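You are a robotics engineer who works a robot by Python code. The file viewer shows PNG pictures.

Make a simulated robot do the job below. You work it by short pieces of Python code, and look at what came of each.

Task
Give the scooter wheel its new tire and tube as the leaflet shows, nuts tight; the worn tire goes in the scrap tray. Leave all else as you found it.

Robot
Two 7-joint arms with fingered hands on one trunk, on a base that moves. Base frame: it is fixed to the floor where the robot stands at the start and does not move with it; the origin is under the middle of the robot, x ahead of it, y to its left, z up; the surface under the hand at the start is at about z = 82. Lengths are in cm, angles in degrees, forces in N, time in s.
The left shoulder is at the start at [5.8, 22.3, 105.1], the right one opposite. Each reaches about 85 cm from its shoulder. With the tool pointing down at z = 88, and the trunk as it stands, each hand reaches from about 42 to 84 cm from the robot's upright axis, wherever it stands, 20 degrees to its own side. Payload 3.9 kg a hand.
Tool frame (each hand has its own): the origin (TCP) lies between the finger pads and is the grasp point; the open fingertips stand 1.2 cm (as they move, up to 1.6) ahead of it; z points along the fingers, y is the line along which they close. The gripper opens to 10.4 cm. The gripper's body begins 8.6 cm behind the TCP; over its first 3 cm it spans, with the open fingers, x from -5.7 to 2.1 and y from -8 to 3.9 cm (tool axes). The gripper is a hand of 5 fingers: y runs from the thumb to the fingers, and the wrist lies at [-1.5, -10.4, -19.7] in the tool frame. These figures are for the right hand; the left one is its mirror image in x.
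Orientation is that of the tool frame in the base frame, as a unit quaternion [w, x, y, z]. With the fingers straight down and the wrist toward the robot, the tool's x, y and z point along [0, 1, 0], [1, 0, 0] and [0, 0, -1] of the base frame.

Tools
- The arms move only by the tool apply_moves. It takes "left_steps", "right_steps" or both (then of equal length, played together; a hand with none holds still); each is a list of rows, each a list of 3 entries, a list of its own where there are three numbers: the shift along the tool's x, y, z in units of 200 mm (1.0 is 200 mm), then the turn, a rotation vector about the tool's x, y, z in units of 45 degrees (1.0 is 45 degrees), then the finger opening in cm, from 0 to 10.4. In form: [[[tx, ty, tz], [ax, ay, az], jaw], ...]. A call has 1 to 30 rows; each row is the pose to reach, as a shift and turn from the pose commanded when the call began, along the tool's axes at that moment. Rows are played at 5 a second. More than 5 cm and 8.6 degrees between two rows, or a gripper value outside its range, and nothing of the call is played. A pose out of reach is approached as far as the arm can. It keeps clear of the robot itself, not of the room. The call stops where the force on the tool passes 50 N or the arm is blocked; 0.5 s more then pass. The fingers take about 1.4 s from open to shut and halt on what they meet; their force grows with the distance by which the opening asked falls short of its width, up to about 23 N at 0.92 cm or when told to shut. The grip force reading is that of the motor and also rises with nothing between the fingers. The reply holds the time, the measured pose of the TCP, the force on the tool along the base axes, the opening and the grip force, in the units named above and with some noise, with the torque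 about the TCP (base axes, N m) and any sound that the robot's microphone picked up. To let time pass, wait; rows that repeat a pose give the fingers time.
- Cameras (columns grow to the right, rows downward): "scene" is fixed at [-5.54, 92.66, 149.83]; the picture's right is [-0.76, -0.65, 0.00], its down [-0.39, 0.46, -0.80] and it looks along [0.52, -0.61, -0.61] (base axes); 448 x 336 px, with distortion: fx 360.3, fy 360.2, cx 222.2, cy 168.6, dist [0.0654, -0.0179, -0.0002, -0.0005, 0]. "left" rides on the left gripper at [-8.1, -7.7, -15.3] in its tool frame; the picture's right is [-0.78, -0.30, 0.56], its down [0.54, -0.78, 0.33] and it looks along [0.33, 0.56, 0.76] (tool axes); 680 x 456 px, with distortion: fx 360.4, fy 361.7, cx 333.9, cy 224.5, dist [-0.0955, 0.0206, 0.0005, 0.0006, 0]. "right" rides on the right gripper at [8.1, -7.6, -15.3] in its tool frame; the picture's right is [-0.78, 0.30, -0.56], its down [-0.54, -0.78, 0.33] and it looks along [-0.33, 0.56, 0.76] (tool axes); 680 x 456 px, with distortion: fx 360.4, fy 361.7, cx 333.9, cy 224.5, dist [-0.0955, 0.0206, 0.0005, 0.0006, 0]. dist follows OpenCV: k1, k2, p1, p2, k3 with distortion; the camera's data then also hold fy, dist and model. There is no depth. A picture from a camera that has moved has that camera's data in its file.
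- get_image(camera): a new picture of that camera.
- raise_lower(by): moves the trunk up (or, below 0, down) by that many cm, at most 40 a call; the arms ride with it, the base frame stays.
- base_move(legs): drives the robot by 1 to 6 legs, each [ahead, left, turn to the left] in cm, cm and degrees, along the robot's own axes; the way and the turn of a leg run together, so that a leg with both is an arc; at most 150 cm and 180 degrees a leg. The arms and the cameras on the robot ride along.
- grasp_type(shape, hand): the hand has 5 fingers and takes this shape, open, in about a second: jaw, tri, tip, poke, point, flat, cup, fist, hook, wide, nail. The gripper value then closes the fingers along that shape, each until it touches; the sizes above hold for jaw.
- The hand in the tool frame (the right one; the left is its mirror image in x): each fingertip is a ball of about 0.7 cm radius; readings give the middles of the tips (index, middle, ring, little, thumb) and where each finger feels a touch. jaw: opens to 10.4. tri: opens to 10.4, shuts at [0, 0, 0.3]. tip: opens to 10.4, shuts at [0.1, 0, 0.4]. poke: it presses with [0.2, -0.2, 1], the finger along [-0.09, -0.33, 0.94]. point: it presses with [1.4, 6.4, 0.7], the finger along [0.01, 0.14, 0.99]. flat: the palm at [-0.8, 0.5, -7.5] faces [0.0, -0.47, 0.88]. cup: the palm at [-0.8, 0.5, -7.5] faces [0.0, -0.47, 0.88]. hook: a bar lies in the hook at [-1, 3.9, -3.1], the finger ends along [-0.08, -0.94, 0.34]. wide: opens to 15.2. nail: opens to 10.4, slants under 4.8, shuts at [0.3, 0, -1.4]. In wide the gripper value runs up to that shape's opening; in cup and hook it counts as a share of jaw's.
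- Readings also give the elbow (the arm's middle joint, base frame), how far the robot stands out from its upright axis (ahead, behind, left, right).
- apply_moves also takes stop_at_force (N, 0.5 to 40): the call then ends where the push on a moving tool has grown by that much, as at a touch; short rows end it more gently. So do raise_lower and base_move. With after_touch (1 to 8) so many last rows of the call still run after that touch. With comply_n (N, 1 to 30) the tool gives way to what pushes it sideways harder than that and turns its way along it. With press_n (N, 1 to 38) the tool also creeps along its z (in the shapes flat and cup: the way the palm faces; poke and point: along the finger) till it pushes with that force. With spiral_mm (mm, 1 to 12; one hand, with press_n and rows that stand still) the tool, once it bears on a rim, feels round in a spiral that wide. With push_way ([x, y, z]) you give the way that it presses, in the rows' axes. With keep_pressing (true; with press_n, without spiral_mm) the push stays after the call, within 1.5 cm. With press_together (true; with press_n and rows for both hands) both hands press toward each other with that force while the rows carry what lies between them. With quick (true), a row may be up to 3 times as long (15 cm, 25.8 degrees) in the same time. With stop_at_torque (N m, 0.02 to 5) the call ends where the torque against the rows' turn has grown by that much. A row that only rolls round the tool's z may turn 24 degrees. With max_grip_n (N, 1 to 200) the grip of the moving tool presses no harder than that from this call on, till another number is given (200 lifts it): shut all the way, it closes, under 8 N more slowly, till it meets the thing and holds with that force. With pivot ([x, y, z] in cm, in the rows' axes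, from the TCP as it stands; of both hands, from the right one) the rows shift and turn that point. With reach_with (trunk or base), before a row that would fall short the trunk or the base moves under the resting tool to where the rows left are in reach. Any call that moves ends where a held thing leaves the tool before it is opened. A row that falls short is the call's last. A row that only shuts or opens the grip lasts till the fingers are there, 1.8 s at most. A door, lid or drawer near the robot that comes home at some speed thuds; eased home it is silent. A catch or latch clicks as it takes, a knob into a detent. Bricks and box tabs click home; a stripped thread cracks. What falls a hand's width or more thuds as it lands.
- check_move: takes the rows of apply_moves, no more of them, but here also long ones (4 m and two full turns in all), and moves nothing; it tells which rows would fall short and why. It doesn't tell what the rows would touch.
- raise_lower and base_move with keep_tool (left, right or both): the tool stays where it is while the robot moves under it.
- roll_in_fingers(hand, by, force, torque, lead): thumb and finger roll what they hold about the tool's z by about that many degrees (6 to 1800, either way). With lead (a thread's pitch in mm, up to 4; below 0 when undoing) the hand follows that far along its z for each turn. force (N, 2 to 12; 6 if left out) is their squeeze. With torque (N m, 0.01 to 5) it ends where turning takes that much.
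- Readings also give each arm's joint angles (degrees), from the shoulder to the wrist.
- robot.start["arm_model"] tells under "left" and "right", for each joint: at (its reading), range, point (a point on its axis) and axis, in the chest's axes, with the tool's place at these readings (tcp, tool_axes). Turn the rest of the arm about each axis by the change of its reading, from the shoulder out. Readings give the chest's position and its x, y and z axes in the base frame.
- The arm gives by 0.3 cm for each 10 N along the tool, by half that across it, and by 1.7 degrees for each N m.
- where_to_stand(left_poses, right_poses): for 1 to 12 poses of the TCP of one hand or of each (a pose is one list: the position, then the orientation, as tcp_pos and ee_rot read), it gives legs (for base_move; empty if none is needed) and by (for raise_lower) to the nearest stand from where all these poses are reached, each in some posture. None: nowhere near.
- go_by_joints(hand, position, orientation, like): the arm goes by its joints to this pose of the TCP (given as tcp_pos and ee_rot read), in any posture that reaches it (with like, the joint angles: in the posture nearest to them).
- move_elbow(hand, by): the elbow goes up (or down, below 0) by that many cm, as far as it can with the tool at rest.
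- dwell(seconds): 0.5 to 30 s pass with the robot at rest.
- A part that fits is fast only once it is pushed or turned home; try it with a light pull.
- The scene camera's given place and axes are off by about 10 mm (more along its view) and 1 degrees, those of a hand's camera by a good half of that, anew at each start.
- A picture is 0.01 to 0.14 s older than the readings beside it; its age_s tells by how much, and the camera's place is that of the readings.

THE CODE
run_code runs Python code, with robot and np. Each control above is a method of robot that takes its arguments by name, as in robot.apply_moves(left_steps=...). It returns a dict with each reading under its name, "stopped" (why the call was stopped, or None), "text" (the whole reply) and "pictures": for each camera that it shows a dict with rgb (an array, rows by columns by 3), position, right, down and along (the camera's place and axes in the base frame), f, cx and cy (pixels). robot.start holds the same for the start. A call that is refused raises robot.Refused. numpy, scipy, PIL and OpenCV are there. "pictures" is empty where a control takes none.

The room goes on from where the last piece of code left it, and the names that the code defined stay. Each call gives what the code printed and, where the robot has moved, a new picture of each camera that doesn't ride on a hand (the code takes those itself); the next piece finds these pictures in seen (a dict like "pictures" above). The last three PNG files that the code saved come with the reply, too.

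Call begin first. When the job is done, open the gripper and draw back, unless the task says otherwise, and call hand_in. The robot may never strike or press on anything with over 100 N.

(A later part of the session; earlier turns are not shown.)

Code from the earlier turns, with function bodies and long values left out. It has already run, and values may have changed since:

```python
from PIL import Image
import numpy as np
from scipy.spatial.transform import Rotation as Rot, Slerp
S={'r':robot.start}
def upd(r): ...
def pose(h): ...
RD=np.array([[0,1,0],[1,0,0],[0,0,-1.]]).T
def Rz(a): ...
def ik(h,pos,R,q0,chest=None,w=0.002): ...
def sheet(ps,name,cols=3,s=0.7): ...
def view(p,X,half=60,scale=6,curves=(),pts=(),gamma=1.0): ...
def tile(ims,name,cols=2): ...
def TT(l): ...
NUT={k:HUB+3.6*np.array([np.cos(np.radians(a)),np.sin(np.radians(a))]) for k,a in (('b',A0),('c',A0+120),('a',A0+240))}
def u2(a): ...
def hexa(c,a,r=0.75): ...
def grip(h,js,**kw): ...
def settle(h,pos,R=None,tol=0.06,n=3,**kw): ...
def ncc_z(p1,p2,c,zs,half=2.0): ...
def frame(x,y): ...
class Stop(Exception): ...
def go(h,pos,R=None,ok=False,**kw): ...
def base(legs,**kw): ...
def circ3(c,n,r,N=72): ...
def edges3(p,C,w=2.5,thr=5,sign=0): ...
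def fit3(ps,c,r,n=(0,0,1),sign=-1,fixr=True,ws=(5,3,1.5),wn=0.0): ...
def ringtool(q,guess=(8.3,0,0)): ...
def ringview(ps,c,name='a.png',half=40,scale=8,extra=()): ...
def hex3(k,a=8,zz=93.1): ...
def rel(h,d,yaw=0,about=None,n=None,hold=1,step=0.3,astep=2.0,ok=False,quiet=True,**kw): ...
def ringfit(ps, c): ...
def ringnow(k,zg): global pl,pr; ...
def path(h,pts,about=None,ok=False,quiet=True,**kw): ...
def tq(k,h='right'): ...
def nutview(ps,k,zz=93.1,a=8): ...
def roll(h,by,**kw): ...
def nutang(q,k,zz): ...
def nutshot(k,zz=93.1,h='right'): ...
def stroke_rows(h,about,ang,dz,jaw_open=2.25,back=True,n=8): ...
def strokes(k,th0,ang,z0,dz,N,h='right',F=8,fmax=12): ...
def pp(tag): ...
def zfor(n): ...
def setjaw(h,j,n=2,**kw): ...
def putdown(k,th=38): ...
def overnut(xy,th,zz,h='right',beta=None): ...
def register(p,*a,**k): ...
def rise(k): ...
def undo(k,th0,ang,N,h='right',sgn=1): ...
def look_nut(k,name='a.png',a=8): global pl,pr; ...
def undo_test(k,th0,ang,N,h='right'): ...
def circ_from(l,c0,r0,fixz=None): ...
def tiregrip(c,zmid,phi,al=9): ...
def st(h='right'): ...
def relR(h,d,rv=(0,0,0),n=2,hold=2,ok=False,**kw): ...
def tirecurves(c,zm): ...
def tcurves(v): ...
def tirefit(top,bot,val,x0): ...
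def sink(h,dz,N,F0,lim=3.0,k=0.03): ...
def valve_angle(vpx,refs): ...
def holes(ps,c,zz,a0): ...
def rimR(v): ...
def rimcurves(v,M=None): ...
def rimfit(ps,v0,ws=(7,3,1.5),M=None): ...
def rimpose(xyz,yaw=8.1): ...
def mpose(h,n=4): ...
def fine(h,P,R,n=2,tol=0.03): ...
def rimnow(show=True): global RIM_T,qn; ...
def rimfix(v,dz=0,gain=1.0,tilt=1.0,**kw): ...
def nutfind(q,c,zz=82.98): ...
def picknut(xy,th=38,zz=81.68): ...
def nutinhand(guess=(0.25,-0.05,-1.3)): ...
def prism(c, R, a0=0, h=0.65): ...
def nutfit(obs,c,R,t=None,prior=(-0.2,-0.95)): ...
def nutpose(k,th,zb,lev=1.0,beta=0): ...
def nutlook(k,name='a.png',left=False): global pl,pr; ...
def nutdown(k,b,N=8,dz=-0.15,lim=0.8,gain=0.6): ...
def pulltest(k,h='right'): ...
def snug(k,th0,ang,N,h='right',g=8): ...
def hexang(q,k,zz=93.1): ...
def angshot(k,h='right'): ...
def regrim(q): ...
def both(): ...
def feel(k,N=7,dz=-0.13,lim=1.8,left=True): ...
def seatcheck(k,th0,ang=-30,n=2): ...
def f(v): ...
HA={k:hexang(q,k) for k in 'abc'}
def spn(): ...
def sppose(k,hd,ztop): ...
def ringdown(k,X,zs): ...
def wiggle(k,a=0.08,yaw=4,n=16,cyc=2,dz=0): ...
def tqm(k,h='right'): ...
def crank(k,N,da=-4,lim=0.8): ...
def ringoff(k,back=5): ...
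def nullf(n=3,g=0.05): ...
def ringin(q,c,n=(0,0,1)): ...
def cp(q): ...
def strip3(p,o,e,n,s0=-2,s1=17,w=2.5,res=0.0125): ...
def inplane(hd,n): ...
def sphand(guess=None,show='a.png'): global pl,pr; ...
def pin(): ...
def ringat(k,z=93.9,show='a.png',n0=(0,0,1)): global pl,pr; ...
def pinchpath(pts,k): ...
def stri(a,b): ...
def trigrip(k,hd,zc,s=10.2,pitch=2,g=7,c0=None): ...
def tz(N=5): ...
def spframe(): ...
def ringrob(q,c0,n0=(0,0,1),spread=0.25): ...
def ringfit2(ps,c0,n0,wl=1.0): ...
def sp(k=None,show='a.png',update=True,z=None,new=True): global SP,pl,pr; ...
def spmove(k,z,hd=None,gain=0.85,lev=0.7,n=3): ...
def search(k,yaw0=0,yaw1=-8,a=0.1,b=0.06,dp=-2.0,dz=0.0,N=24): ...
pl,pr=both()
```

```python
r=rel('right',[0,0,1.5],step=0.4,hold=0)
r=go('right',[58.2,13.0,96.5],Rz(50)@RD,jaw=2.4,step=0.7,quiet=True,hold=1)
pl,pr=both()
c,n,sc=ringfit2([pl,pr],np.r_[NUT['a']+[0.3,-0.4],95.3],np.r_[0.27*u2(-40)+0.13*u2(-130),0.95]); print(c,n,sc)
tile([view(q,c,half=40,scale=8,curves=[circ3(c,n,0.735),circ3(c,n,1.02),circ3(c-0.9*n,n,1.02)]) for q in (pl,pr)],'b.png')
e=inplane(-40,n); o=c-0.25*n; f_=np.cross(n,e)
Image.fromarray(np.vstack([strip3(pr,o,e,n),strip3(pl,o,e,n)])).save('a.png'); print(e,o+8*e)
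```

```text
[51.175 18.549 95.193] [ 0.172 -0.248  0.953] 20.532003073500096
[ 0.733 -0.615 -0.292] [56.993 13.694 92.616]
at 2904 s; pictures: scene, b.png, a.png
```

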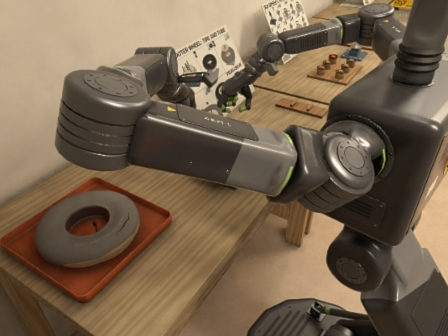

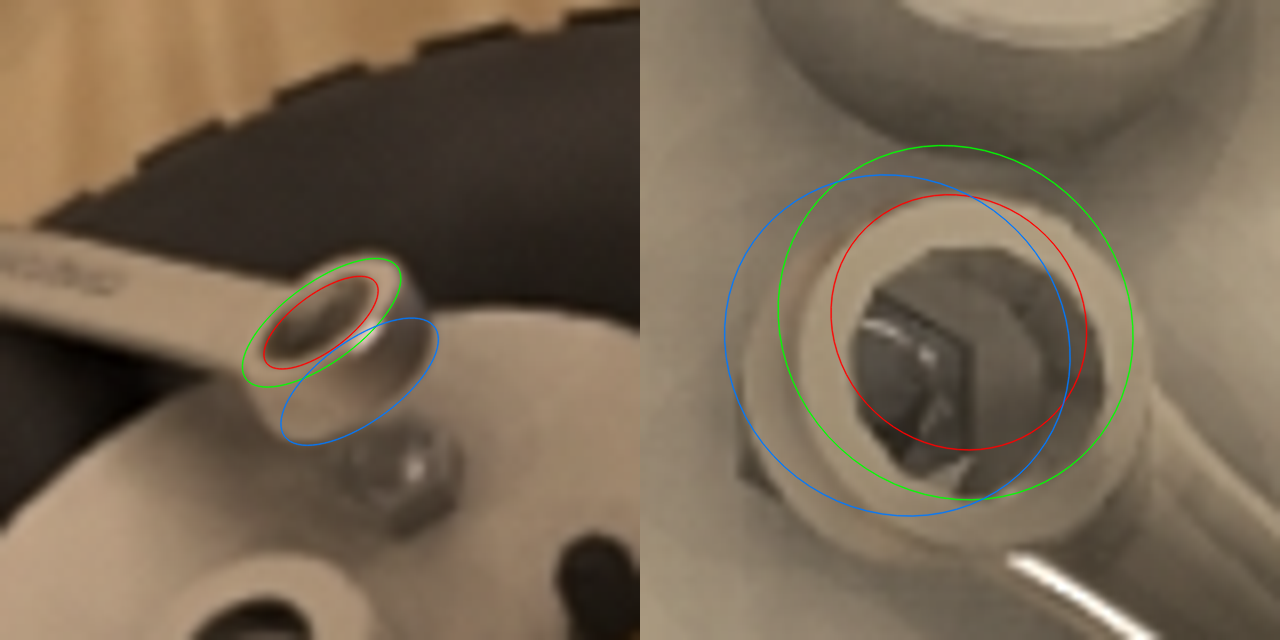

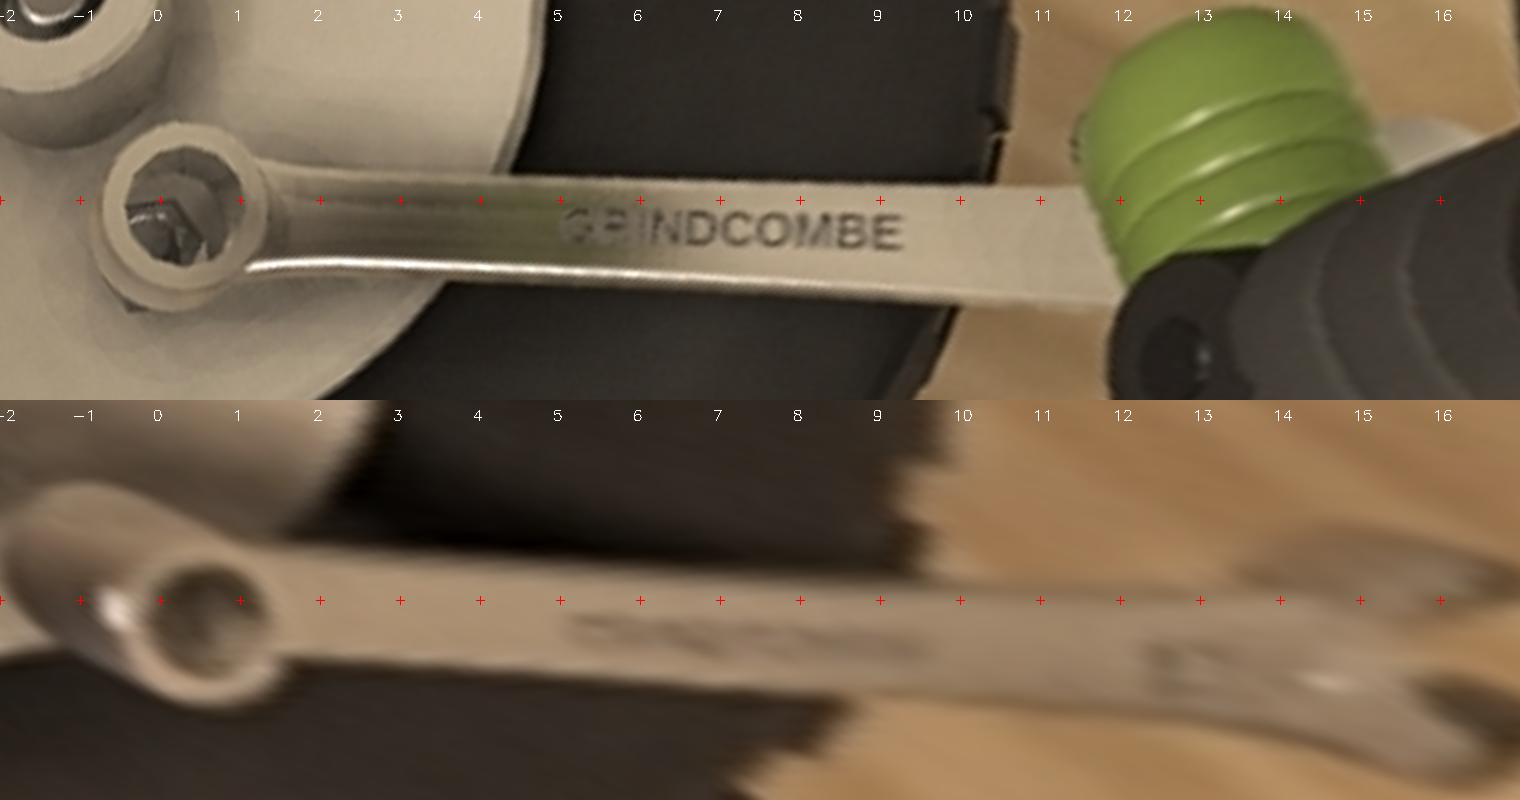

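```python
Xt=stri((7.15,-0.36),(7.3,-0.47)); Xr=stri((0.32,-0.08),(0.6,-0.3)); print(Xt,Xr)
c,n,r_,kk,e_=fit3([cp(pr)],Xr[0],0.728,n=n,sign=1,ws=(4,2.5,1.5)); print(c,n,kk,e_)
def nailon(Xt,Xr,n,s=8.05,dz=0.0):
    e=Xt-(Xr-0.25*n); L=np.linalg.norm(e); e/=L; print('L',L,'e.n',e@n)
    n=n-e*(e@n); n/=np.linalg.norm(n); top=Xt+(s-L)*e
    RG=np.c_[-e,np.cross(-n,-e),-n]; PG=top-RG@np.array([0.1,-0.12,-1.1]); print(PG)
    r=go('right',PG+2.2*n,RG,jaw=2.4,step=0.5,astep=3,quiet=True,hold=1); settle('right',PG+2.2*n,RG,tol=0.1,n=2)
    r=go('right',PG+0.6*n,RG,step=0.25,quiet=True,hold=1,stop_at_force=1.5); settle('right',PG+0.6*n,RG,tol=0.1,n=2,stop_at_force=1.5); st()
    r=relR('right',-(0.95+dz)*n,n=10,hold=0,stop_at_force=2,ok=True); st(); print((pose('right')[0]-PG)@RG, S['r'].get('right_touch'))
    return n,top
n,top=nailon(Xt[0],Xr[0],n)
SP={'c':np.array([8.15,-0.15,-1.5]),'n':np.array([0,0,-1.])}; c=sp('a')
tile([view(q,top,half=60,scale=6,pts=[top],gamma=0.7) for q in (pl,pr)],'b.png')
```

```text
(array([56.086, 13.936, 92.938]), [0.0, 0.0]) (array([51.269, 18.287, 95.029]), [0.0, 0.0])
[51.26  18.287 95.069] [ 0.136 -0.236  0.962] 72 0.005357532129553144
L 6.812625248286972 e.n -0.01171404115520233
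[56.963 13.425 91.53 ]
[57.06 13.33 92.16] F [-0.3, 0.2, -0.2] Ttool [ 0.04 -0.01 -0.02] w 2.35 gf 0.0 tipz [-1.36, -4.66, -5.61, -6.18, -1.55]
right t 2911.9 pos [56.98, 13.52, 91.55] q [-0.113, 0.36, 0.922, 0.088] F [1.4, 0.1, 1.0] T [0.03, -0.03, -0.01] w 2.41 gf 0.0 stop stopped in row 10 (right hand): the force on the tool changed by as much as was asked; the commanded pose now lies on the row's line, as far along as the tool got
   >> right_touch: [[0.37, 1.57, -0.64], -, -, -, -]
   >> right joints allow a turn about the tool's z of: [190.0, -150.0]
   >> stopped in row 10 (right hand): the force on the tool changed by as much as was asked; the commanded pose now lies on the row's line, as far along as the tool got
[56.98 13.52 91.55] F [1.4, 0.1, 1.0] Ttool [-0.04 -0.   -0.  ] w 2.41 gf 0.0 tipz [-1.36, -4.66, -5.61, -6.18, -1.55]
[0.055 0.082 0.001] [[0.37, 1.57, -0.64], None, None, None, None]
off [ 0.33 -0.65] z 95.01 hd -41.1 pitch 16.6 roll -4.4 | tool [ 8.04 -0.16 -1.36] [-0.02  0.01] sc 24.8 pin 92.43 w 2.41 F [0.15, -0.19, 0.7] [-0.81, None]
at 2912 s; pictures: scene, a.png, b.png
```

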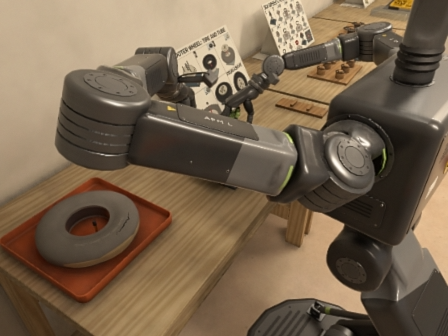

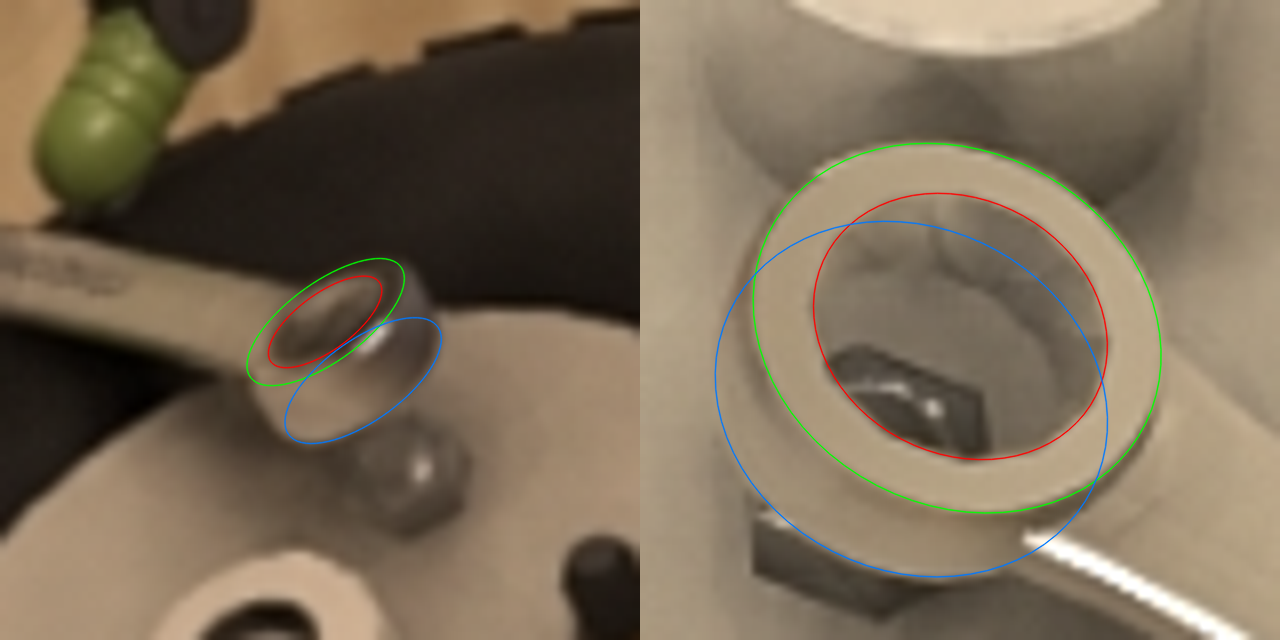

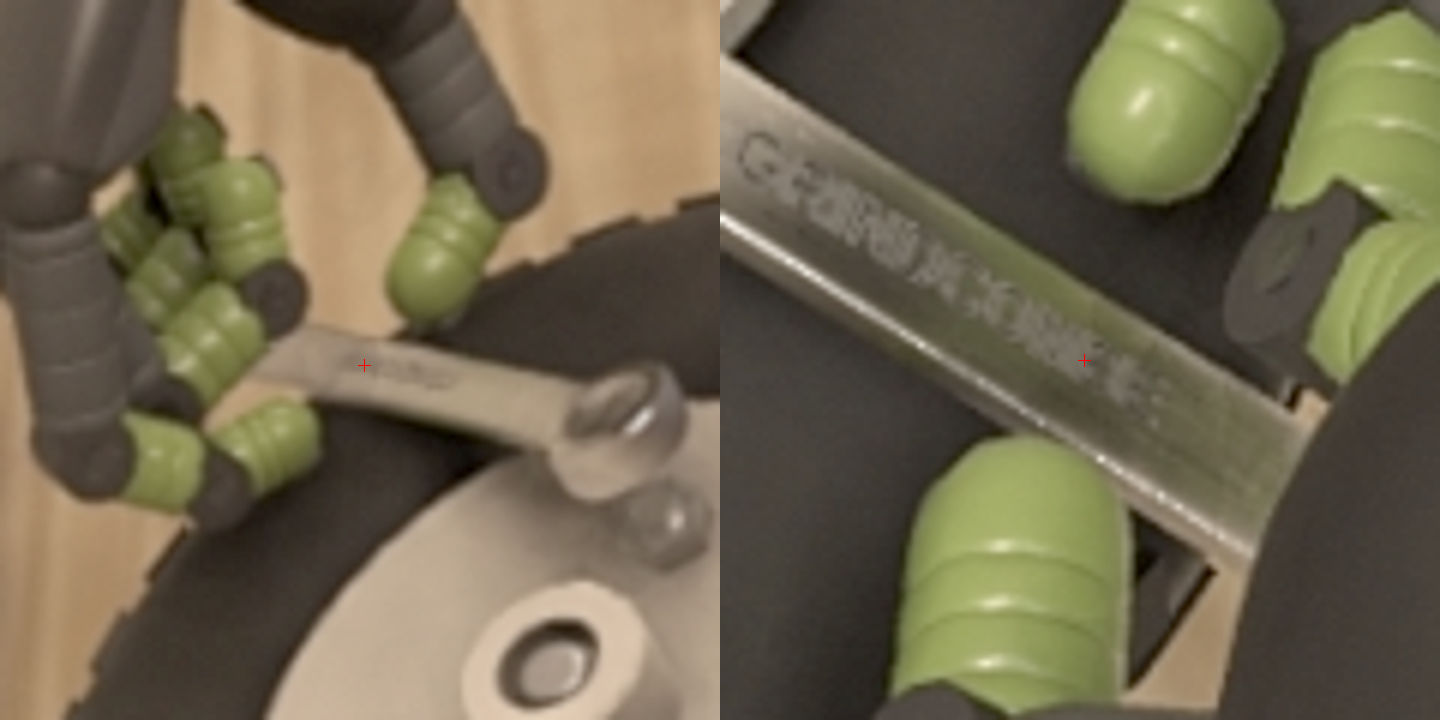

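```python
r=relR('right',-0.24*n,n=2,hold=3); st()
grip('right',[1.9,1.6,0,0,0],max_grip_n=5)
r=relR('right',0.8*n,n=6,hold=3); st()
grip('right',[0,0,0],max_grip_n=9)
c=sp('a')
```

```text
[56.88 13.58 91.51] F [1.01, -0.01, 3.24] Ttool [-0.03  0.01 -0.01] w 2.36 gf 0.0 tipz [-1.36, -4.66, -5.61, -6.18, -1.55]
right t 2915.5 pos [56.97, 13.65, 91.2] q [-0.113, 0.359, 0.922, 0.088] F [1.3, -0.2, 3.3] T [0.02, 0.01, -0.01] w 1.35 gf 4.7 stop None
   >> left_mean force: [0.09, -0.09, 0.04]
   >> right_mean force: [0.89, -0.21, 2.6]
   >> right_touch: [[0.3, 1.05, -0.98], -, -, -, [0.16, -0.78, -1.21]]
   >> right joints allow a turn about the tool's z of: [200.0, -150.0]
   tips [[0.32, 1.29, -1.49], [-0.86, -0.3, -5.71], [-2.5, -0.49, -6.33], [-3.61, -0.54, -6.92], [0.21, -1.29, -1.54]]
[57.05 13.37 91.95] F [0.03, -0.16, -0.81] Ttool [-0.02 -0.02 -0.02] w 1.07 gf 5.5 tipz [-1.33, -5.71, -6.33, -6.92, -1.58]
right t 2918.1 pos [57.05, 13.38, 91.94] q [-0.113, 0.359, 0.922, 0.088] F [0.3, 0.0, -0.4] T [0.03, 0.0, 0.0] w 0.98 gf 9.6 stop None
   >> left_mean force: [-0.08, 0.24, -0.32]
   >> right_mean force: [0.19, -0.1, -0.42]
   >> right_touch: [[-0.09, 0.73, -0.88], -, -, -, [0.16, -0.67, -1.06]]
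   >> right joints allow a turn about the tool's z of: [190.0, -150.0]
   tips [[0.34, 1.18, -1.33], [-0.88, -0.3, -5.78], [-2.59, -0.38, -6.46], [-3.67, -0.46, -7.01], [0.3, -1.19, -1.58]]
off [ 0.91 -0.46] z 94.54 hd -45.9 pitch 15.4 roll -8.6 | tool [ 7.64  0.4  -0.51] [ 0.01 -0.09] sc 15.9 pin 92.84 w 0.95 F [-0.25, -0.13, -0.96] [-0.79, -1.03]
at 2919 s; pictures: scene, a.png
```

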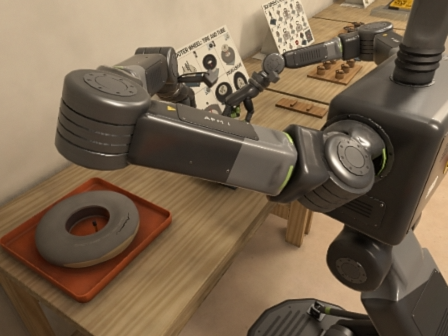

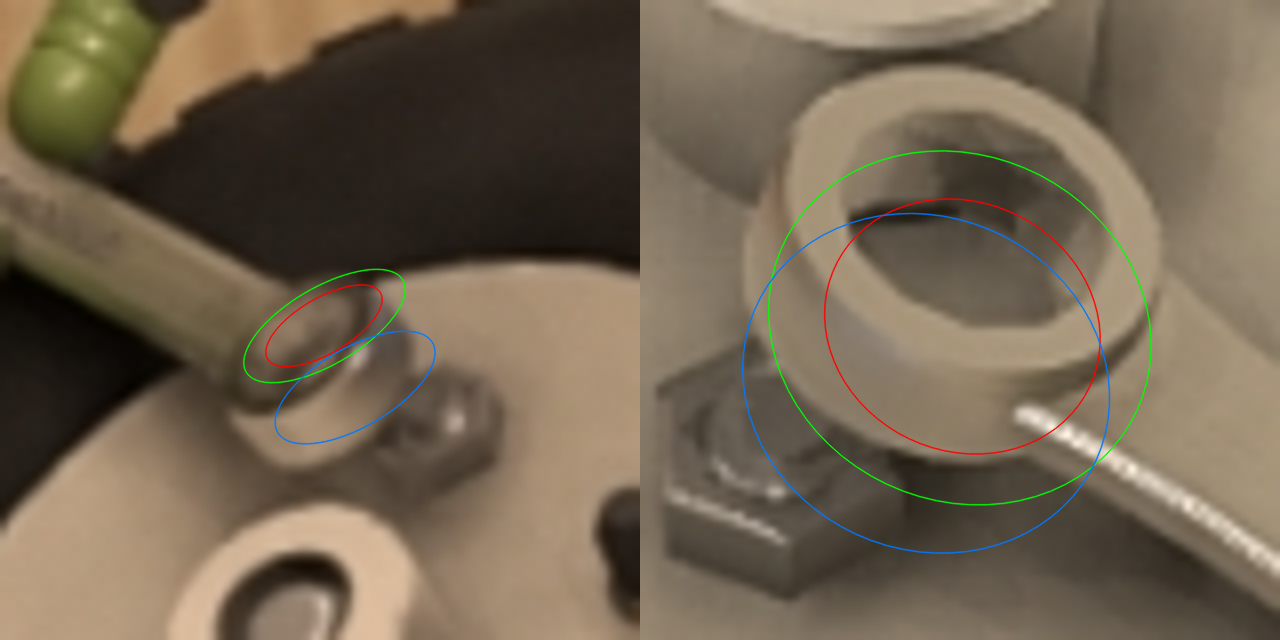

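```python
X=TT([(315,335),(973,218)]); print(X); tp,tR=pr['tcp']; tp=tp+pr.get('reg',0)
SP={'c':tR.T@(X[0]-tp),'n':np.array([0.08,0.2,-0.97])}
c=sp('a',new=False,show='b.png')
upd(robot.dwell(seconds=6)); c=sp('a')
```

```text
(array([51.921, 18.924, 94.875]), [0.09, 0.09])
off [1.09 0.01] z 94.86 hd -49.3 pitch 10.4 roll 6.8 | tool [ 7.9   0.89 -0.73] [0.08 0.18] sc 23.4 pin 92.84 w 0.95 F [-0.25, -0.13, -0.96] [-0.79, -1.03]
off [ 0.96 -0.13] z 94.97 hd -48.0 pitch 13.6 roll -2.5 | tool [ 7.94  0.72 -0.85] [0.04 0.01] sc 20.1 pin 92.84 w 0.99 F [0.2, -0.12, -0.74] [-0.91, -0.9]
at 2925 s; pictures: scene, b.png, a.png
```

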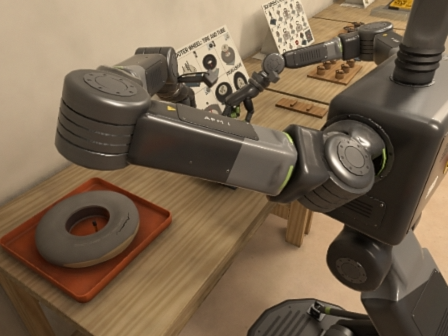

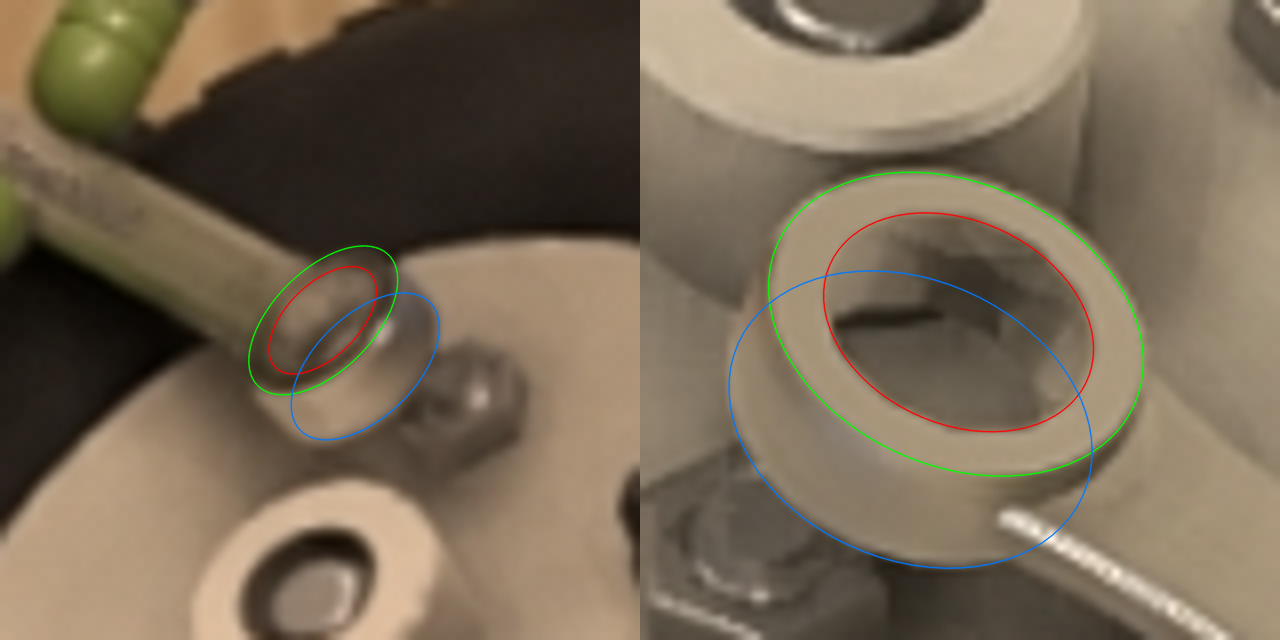

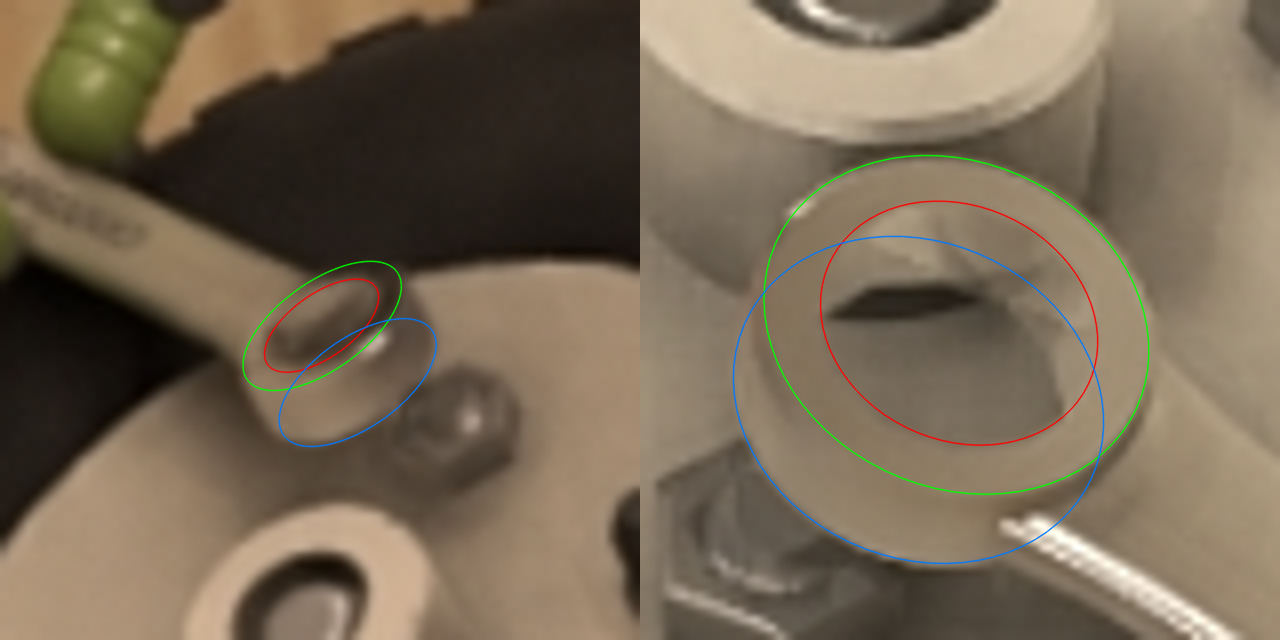

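```python
P,R=sppose('a',-42,95.0); P=P+np.r_[1.8*u2(48),0]; go('right',P,R,step=0.2,astep=1.5,quiet=True,hold=2)
pl,pr=both(); HA['a']=hexang(pr,'a'); print(HA['a'],hexang(pl,'a'))
tile([view(q,np.r_[NUT['a'],93.0],half=35,scale=7,curves=[hex3('a',HA['a'],93.1)],gamma=0.8) for q in (pl,pr)],'b.png')
c=sp('a',None,new=False)
P,R=sppose('a',-40,94.6); go('right',P,R,step=0.25,astep=1.5,quiet=True,hold=2); c=sp('a',None)
spmove('a',94.25,-40); c=sp('a')
```

```text
21.0 4.5
off [0.8  1.22] z 95.24 hd -39.5 pitch -1.6 roll 3.1 | tool [ 8.15  0.35 -1.01] [0.07 0.07] sc 18.5 pin 94.82 w 0.92 F [-0.26, -0.71, -0.7] [-0.77, -0.88]
off [0.43 0.28] z 94.35 hd -44.0 pitch -0.5 roll 3.6 | tool [ 8.    0.87 -0.67] [0.07 0.13] sc 22.7 pin 93.97 w 0.91 F [0.12, 0.26, -0.43] [-0.88, -0.98]
off [0.08 0.07] z 94.17 hd -39.3 pitch 0.8 roll 2.3 | tool [ 7.88  0.79 -0.65] [0.05 0.15] sc 21.7 pin 93.80 w 0.91 F [0.12, -0.24, -0.75] [-0.8, -0.83]
at 2933 s; pictures: scene, b.png, a.png
```

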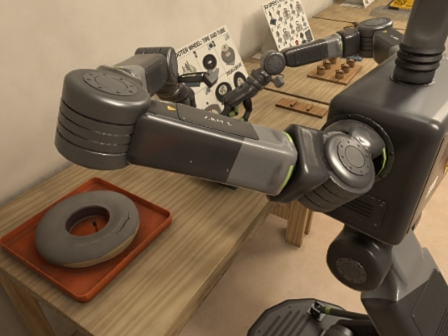

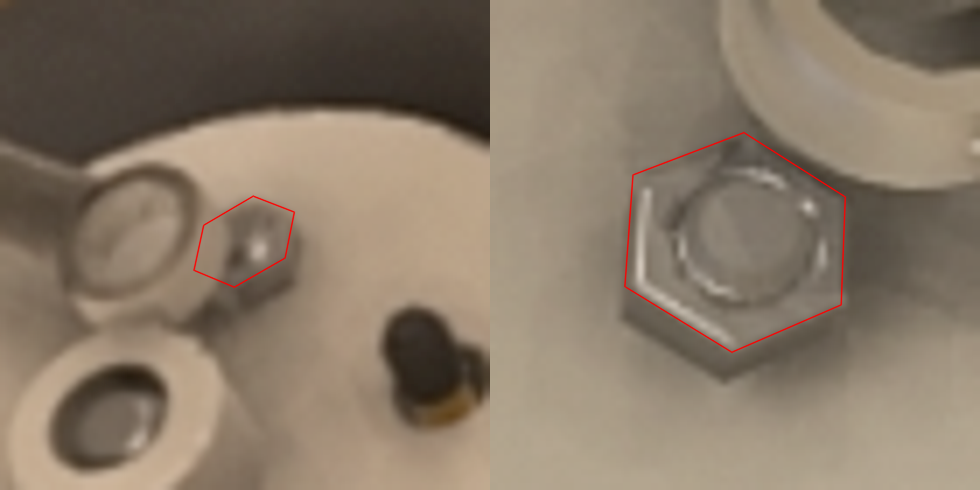

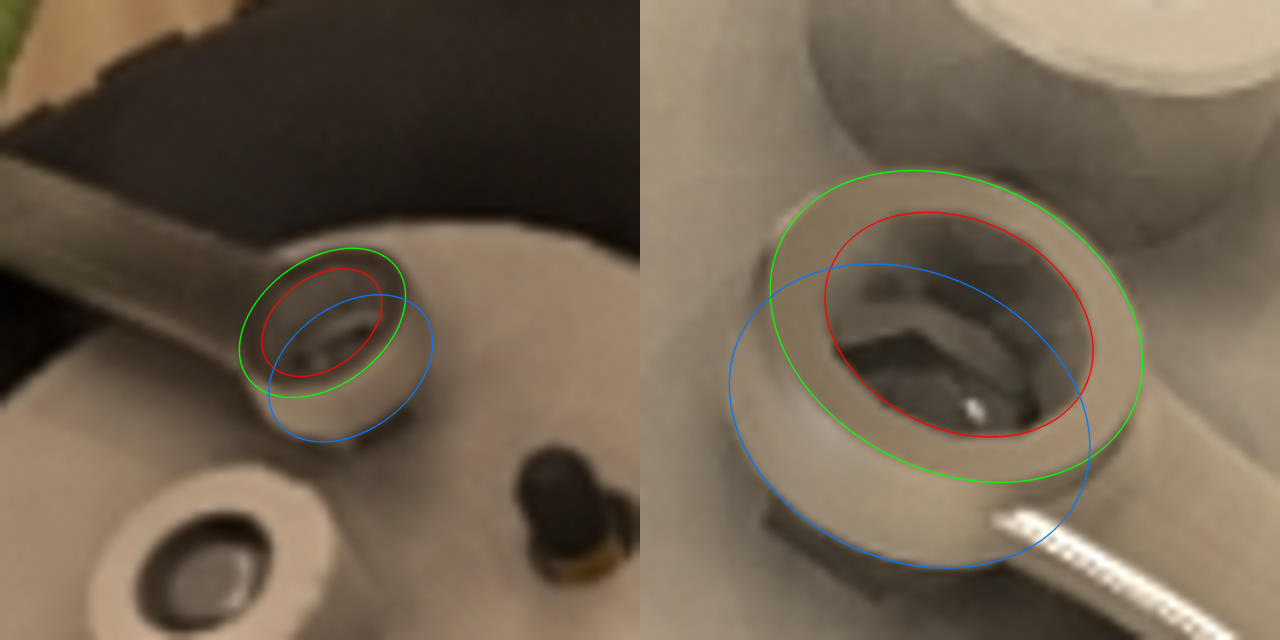

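```python
spmove('a',93.95,-39.5,lev=0.0,gain=0.7); c=sp('a',None,update=False)
spmove('a',c[2]-0.17,None,lev=0.0,gain=0.7); c=sp('a',update=False)
```

```text
off [ 0.06 -0.01] z 93.97 hd -39.6 pitch 0.5 roll 2.2 | tool [ 7.95  0.83 -0.61] [0.06 0.15] sc 21.8 pin 93.63 w 0.91 F [0.32, 0.2, -0.75] [-0.77, -0.92]
off [-0.02 -0.02] z 93.97 hd -39.8 pitch 0.4 roll 2.2 | tool [ 7.92  0.86 -0.7 ] [0.06 0.15] sc 21.9 pin 93.53 w 0.91 F [-0.26, -0.05, -0.38] [-0.76, -0.9]
at 2937 s; pictures: scene, a.png
```

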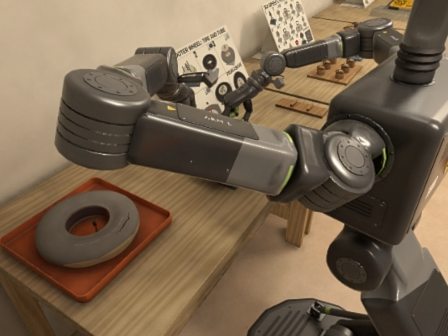

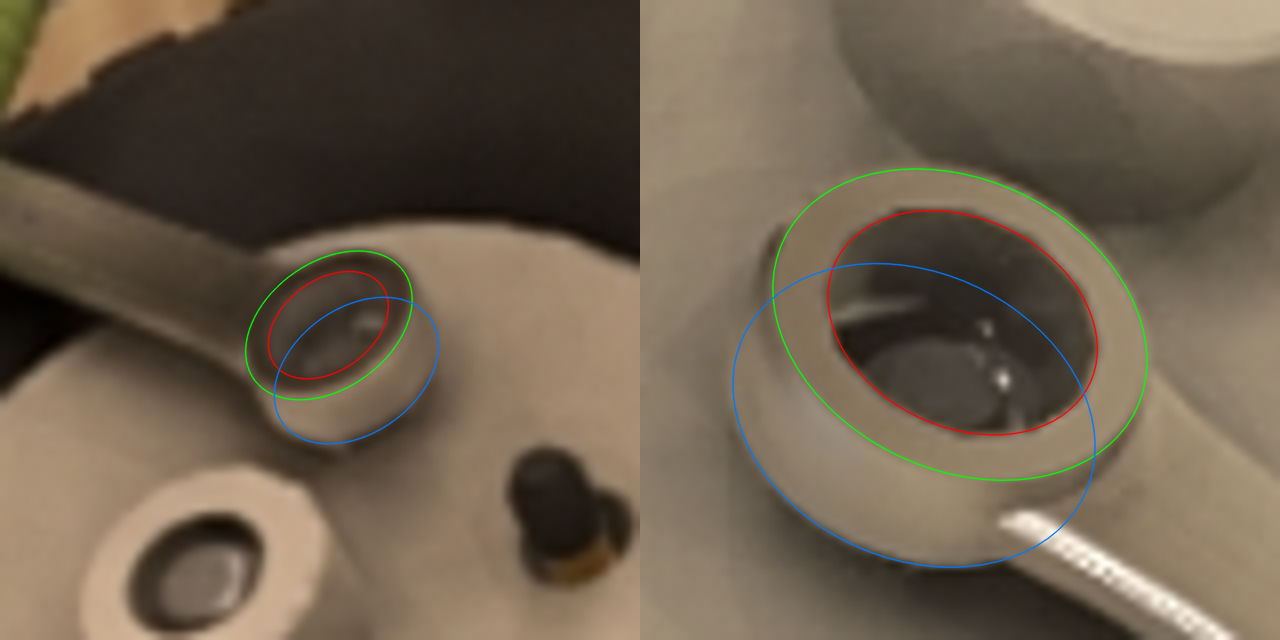

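```python
def wig2(k,dz=-0.3,a=0.1,b=0.07,yaw=4,N=20,d0=(0,0)):
    hd=S['ring'][2]; e=u2(hd); f=u2(hd+90); pts=[]
    for i in range(1,N+1):
        w=min(1,i/3,(N-i)/2); v=np.array(d0)*min(1,i/3)+w*(a*np.sin(2*np.pi*i/7)*f+b*np.sin(2*np.pi*i/4.6)*e)
        pts.append((v[0],v[1],dz*i/N,yaw*np.sin(2*np.pi*i/N),0))
    pinchpath(pts+[pts[-1]]*3,k)
wig2('a',d0=(0.04,0.04)); c=sp('a',update=False,z=93.7)
```

```text
off [ 0.08 -0.02] z 93.67 hd -40.1 pitch -0.4 roll 4.1 | tool [ 7.92  0.9  -0.92] [0.07 0.18] sc 20.2 pin 93.03 w 0.84 F [-0.47, 0.33, -0.67] [-0.75, -0.96]
at 2942 s; pictures: scene, a.png
```

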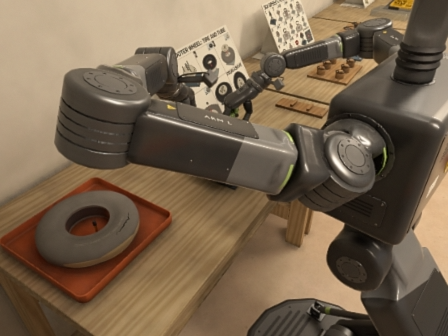

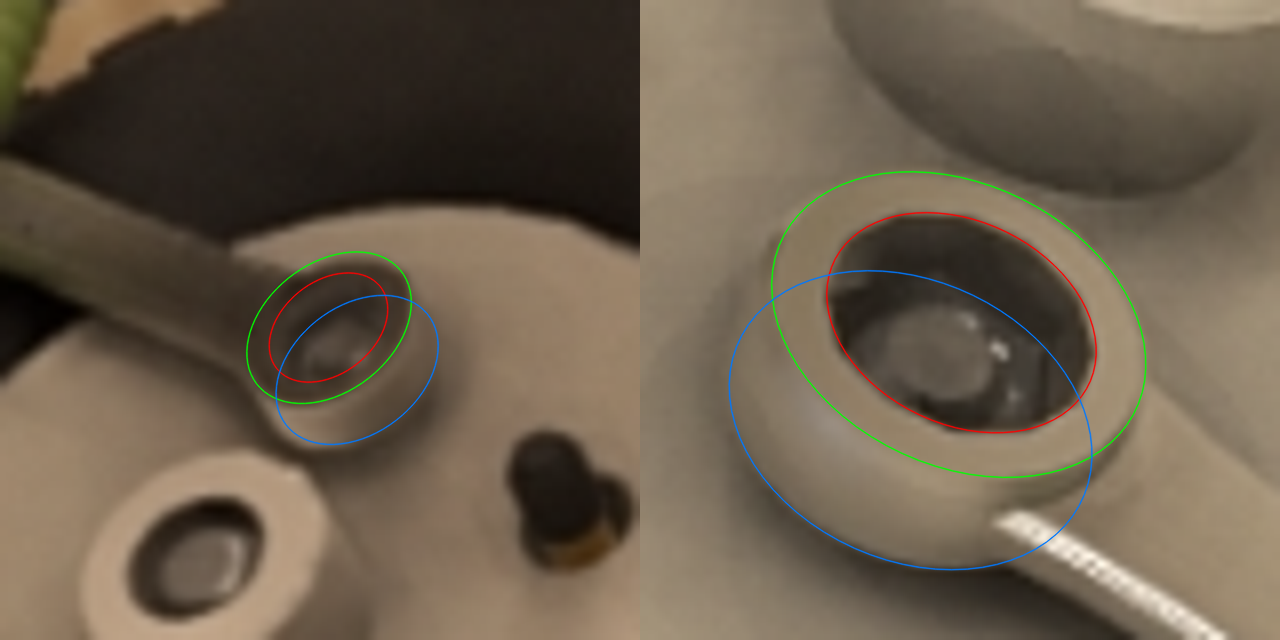

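```python
c,nn,hd=S['ring']; e3=np.r_[u2(hd),0]; p0,R0=pose('right'); pn=pin()
def rollabout(deg,n=3):
    c,nn,hd=S['ring']; e3=np.r_[u2(hd),0]; p0,R0=pose('right'); pn=pin(); rv=np.radians(deg)*e3; rows=[]
    for i in range(1,n+1):
        Q=Rot.from_rotvec(rv*i/n).as_matrix(); rows.append([list(R0.T@(pn+Q@(p0-pn)-p0)/20),list(np.degrees(R0.T@rv)*i/n/45),0.0])
    r=upd(robot.apply_moves(right_steps=rows+[rows[-1]]*2))
    if r['stopped']: raise Stop(r['stopped'])
print(np.cross(nn,[0,0,1])@e3)
rollabout(np.degrees(np.cross(nn,[0,0,1])@e3)*0.8)
wig2('a',dz=-0.03,a=0.06,b=0.05,yaw=3,N=14); c=sp('a',update=False,z=93.5)
```

```text
0.07120650089509527
off [-0.01 -0.08] z 93.50 hd -38.9 pitch -2.3 roll -1.8 | tool [ 7.95  0.71 -0.7 ] [0.11 0.14] sc 20.5 pin 93.08 w 0.81 F [0.75, -0.11, -0.84] [-0.89, -0.85]
at 2947 s; pictures: scene, a.png
```

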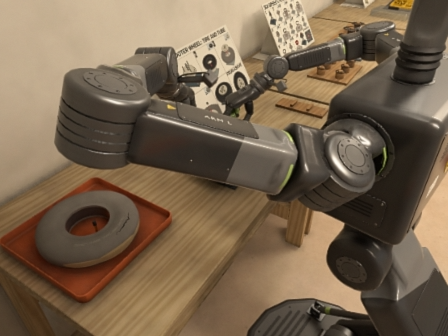

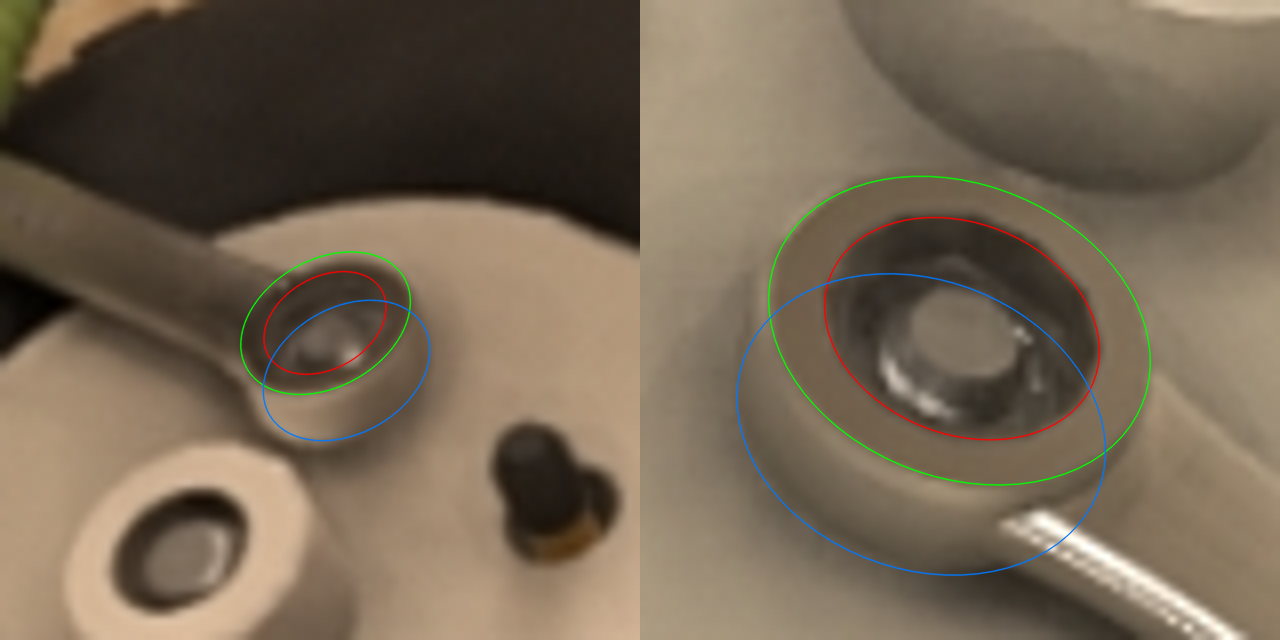

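```python
r=go('left',[50,52,110],Rz(-50)@RD,step=2,quiet=True)
r=go('left',[46,66,116],Rz(-25)@RD,step=2,quiet=True,hold=1)
def arcrows(k,ang,n):
    p0,R0=pose('right'); ab=np.r_[NUT[k],p0[2]]
    return [[list(R0.T@(ab+Rz(ang*i/n)@(p0-ab)-p0)/20),list(R0.T@np.array([0,0,ang*i/n])/45),0.0] for i in range(1,n+1)]
print(robot.check_move(right_steps=arcrows('a',-160,20))['text'])
def tqm(k,h='right',quiet=False):
    r=S['r']; F=np.array(r[h+'_mean force']); Tq=np.array(r[h+'_wrist_torque']); p,R=pose(h); d=(p[:2]-NUT[k])/100
    hd=np.degrees(np.arctan2(d[1],d[0])); t=d[0]*F[1]-d[1]*F[0]; e=d/np.linalg.norm(d); tc=r.get(h+'_touch')
    if not quiet: print('hd %.1f tq %.2f Fr %.1f Fz %.1f Tz %.2f pin %.2f'%(hd,t,F[:2]@e,F[2],Tq[2],pin()[2]),'w',r[h+'_gripper_width'],'gf',r[h+'_gripper_force'],tc and [tc[i] and tc[i][2] for i in (0,4)],[l for l in r['text'].split('\n') if 'sound' in l or 'hear' in l])
    return t,F[:2]@e,e
def crank(k,N,da=-6,lim=0.8,zp=93.0):
    t,Fr,e=tqm(k)
    for i in range(N):
        dz=np.clip((zp-pin()[2])*0.4,-.05,.05)
        rel('right',np.r_[e*np.clip(Fr*0.04,-.1,.1)*(abs(Fr)>0.8),dz],yaw=da,about=NUT[k],astep=2,hold=3)
        t,Fr,e=tqm(k)
        if t>lim or S['r']['right_gripper_width']<0.45: break
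    return t
crank('a',7)
USEL=False; c=sp('a',update=False,z=93.5)
```

```text
right hand would fall short: row 16, 17, 18, 19, 20 (row 16: joint 6, 7 at its end (1 is at the shoulder); short by 1.0 cm and 7.0 degrees; another posture of the arm reaches the last pose; with reach_with the robot looks for a place from which the rows are in reach)
right fingertips at the last pose, as now bent (base frame): [[43.6, 20.3, 93.7], [42.6, 22.6, 97.8], [40.9, 23.3, 98.3], [39.9, 23.9, 98.7], [44.0, 22.5, 93.4]]
Traceback (most recent call last):
  File "code226", line 21, in <module>
    crank('a',7)
    ~~~~~^^^^^^^
  File "code226", line 14, in crank
    t,Fr,e=tqm(k)
           ~~~^^^
  File "code226", line 9, in tqm
    r=S['r']; F=np.array(r[h+'_mean force']); Tq=np.array(r[h+'_wrist_torque']); p,R=pose(h); d=(p[:2]-NUT[k])/100
                         ~^^^^^^^^^^^^^^^^^
KeyError: 'right_mean force'
at 2952 s; pictures: scene
```

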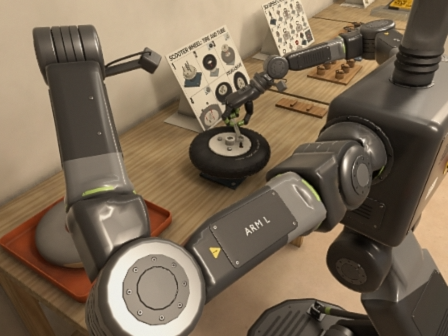

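```python
upd(robot.dwell(seconds=0.5)); tqm('a')
print([j['range'] for j in robot.start['arm_model']['right']['joints']] if 'joints' in robot.start['arm_model']['right'] else robot.start['arm_model']['right'])
print(S['r']['right_joint angles'],S['r']['right_elbow'],S['r']['chest position'])
p0,R0=pose('right'); ab=np.r_[NUT['a'],p0[2]]
def R2q(R): q=Rot.from_matrix(R).as_quat(); return [q[3],*q[:3]]
poses=[list(map(float,np.r_[ab+Rz(a)@(p0-ab),R2q(Rz(a)@R0)])) for a in np.linspace(0,-155,8)]
print(robot.where_to_stand(right_poses=poses)['text'])
```

```text
hd -37.8 tq 0.02 Fr 2.1 Fz -0.3 Tz -0.02 pin 93.15 w 0.79 gf 9.2 [-0.85, -0.93] []
{'at': [143.88, 21.55, -90.98, 103.02, -83.01, 90.11, -98.55], 'range': [[-66.0, 170.0], [-23.0, 147.0], [-147.0, 147.0], [2.0, 144.0], [-164.0, 164.0], [-115.0, 115.0], [-172.0, 172.0]], 'point': [[3.92, -15.51, 0.03], [3.92, -22.46, 0.02], [9.3, -26.08, 7.4], [22.33, -32.67, 25.2], [24.47, -23.4, 27.88], [26.54, -3.07, 30.17], [30.53, -3.06, 26.39]], 'axis': [[0.0003, -1.0, -0.0015], [0.8082, 0.0011, -0.5889], [0.5478, -0.3683, 0.7512], [-0.8044, 0.0148, 0.5939], [0.1005, 0.9887, 0.1115], [-0.6791, 0.1501, -0.7185], [0.7269, 0.0016, -0.6867]], 'slides': [False, False, False, False, False, False, False], 'tcp': [40.13, -1.53, 12.47], 'tool_axes': [[-0.0002, 1.0, 0.0021], [0.9859, -0.0002, 0.1673], [0.1673, 0.0021, -0.9859]]}
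[89.4, 52.8, -101.7, 101.4, 102.0, -31.7, -17.1] [30.81, -19.48, 116.93] [6.06, 27.81, 118.35]
legs: []
by: 0.0
at 2952 s; pictures: scene
```

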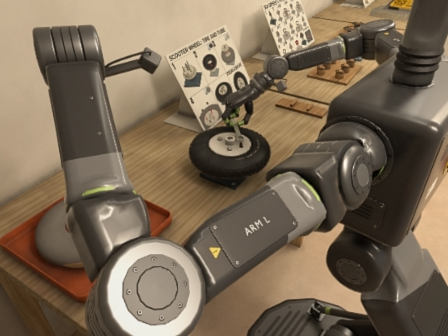

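```python
r=S['r']; cp0,cR0=np.array(r['chest position']),np.array(r['chest axes']).T; bx=np.array(r['robot x, y, heading'])
def chestat(x,y,hdg,dz): Q=Rz(hdg-bx[2]); return np.r_[x,y,0]+Q@(cp0-np.r_[bx[:2],0])+[0,0,dz],Q@cR0
def sim(k,angs,chest,p0,R0,q):
    ab=np.r_[NUT[k],p0[2]]; out=[]
    for a in angs:
        q,e=ik('right',ab+Rz(a)@(p0-ab),Rz(a)@R0,q,chest,w=0.004); out.append((a,q.round(0),round(e,2)))
    return out
q0=np.array(r['right_joint angles'])
for b in [(8.3,27.8,0,0),(8.3,27.8,0,8),(8.3,27.8,0,-10),(3,40,0,0),(3,44,-25,0),(0,28,0,0),(6,15,0,0),(6,28,-25,0)]:
    o=sim('a',np.arange(0,-161,-20),chestat(*b),p0,R0,q0); print(b); [print('   ',x) for x in o[-3:]]
```

```text
(8.3, 27.8, 0, 0)
    (np.int64(-120), array([  98.,   13., -112.,  121.,   74., -115.,  172.]), np.float64(0.04))
    (np.int64(-140), array([  98.,    7., -110.,  104.,   90., -115.,  172.]), np.float64(3.13))
    (np.int64(-160), array([ 128.,  -23., -146.,   93.,  139.,  -79.,  172.]), np.float64(0.79))
(8.3, 27.8, 0, 8)
    (np.int64(-120), array([   6.,  -10.,  -37.,  115.,  -60., -115.,   70.]), np.float64(0.0))
    (np.int64(-140), array([   4.,  -23.,  -32.,  105.,  -74., -115.,   82.]), np.float64(1.24))
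    (np.int64(-160), array([   3.,  -23.,  -33.,  102.,  -71., -115.,  101.]), np.float64(5.91))
(8.3, 27.8, 0, -10)
    (np.int64(-120), array([ 114.,   15., -106.,  124.,   89., -115.,  167.]), np.float64(0.0))
    (np.int64(-140), array([ 135.,   -5., -127.,  110.,  118.,  -92.,  172.]), np.float64(0.01))
    (np.int64(-160), array([ 138.,  -16., -137.,   95.,  139.,  -91.,  172.]), np.float64(0.0))
(3, 40, 0, 0)
    (np.int64(-120), array([  90.,   40., -106.,  124.,   52., -115.,  147.]), np.float64(0.01))
    (np.int64(-140), array([  97.,   28., -112.,  113.,   74., -115.,  169.]), np.float64(0.0))
    (np.int64(-160), array([ 122.,   -0., -147.,   98.,  117.,  -83.,  172.]), np.float64(0.48))
(3, 44, -25, 0)
    (np.int64(-120), array([  71.,   19.,  -82.,  105.,   26., -114.,  111.]), np.float64(0.0))
    (np.int64(-140), array([  89.,    8., -101.,   95.,   56., -115.,  143.]), np.float64(0.01))
    (np.int64(-160), array([  94.,   -3., -108.,   79.,   76., -115.,  159.]), np.float64(0.0))
(0, 28, 0, 0)
    (np.int64(-120), array([  93.,   17., -106.,  107.,   62., -115.,  153.]), np.float64(0.01))
    (np.int64(-140), array([  96.,    6., -110.,   93.,   81., -115.,  169.]), np.float64(0.0))
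    (np.int64(-160), array([ 112.,  -13., -137.,   75.,  119.,  -97.,  172.]), np.float64(0.02))
(6, 15, 0, 0)
    (np.int64(-120), array([  96.,   -8., -109.,   97.,   78., -115.,  167.]), np.float64(0.0))
    (np.int64(-140), array([ 111.,  -23., -125.,   79.,  110., -100.,  172.]), np.float64(0.48))
    (np.int64(-160), array([  97.,  -23., -116.,   57.,  108., -115.,  172.]), np.float64(2.86))
(6, 28, -25, 0)
    (np.int64(-120), array([  89.,   -6., -103.,  101.,   55., -115.,  143.]), np.float64(0.01))
    (np.int64(-140), array([  95.,  -17., -108.,   86.,   75., -115.,  161.]), np.float64(0.0))
    (np.int64(-160), array([  95.,  -23., -108.,   72.,   89., -115.,  172.]), np.float64(1.16))
at 2952 s; pictures: none, as the robot has not moved
```

```python
nullf(g=0.04)
for leg in ([-1.6,4.5,-7],[-2.1,4.3,-7],[-2.6,4.0,-7]):
    base([leg],keep_tool='right'); upd(robot.dwell(seconds=0.6)); tqm('a'); assert S['r']['right_gripper_width']>0.45
    nullf(g=0.04)
print(robot.check_move(right_steps=arcrows('a',-160,20))['text'])
c=sp('a',update=False,z=93.5)
```

```text
F [-1.04, 0.37, -0.61]
base [6.72, 32.25, -7.2] stopped in leg 1: the held thing left the tool; the commanded pose is now the measured one
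Traceback (most recent call last):
  File "code229", line 4, in <module>
    base([leg],keep_tool='right'); upd(robot.dwell(seconds=0.6)); tqm('a'); assert S['r']['right_gripper_width']>0.45
    ~~~~^^^^^^^^^^^^^^^^^^^^^^^^^
  File "code45", line 4, in base
    if r['stopped']: raise Stop(r['stopped'])
                     ^^^^^^^^^^^^^^^^^^^^^^^^
Stop: stopped in leg 1: the held thing left the tool; the commanded pose is now the measured one
at 2960 s; pictures: scene
```

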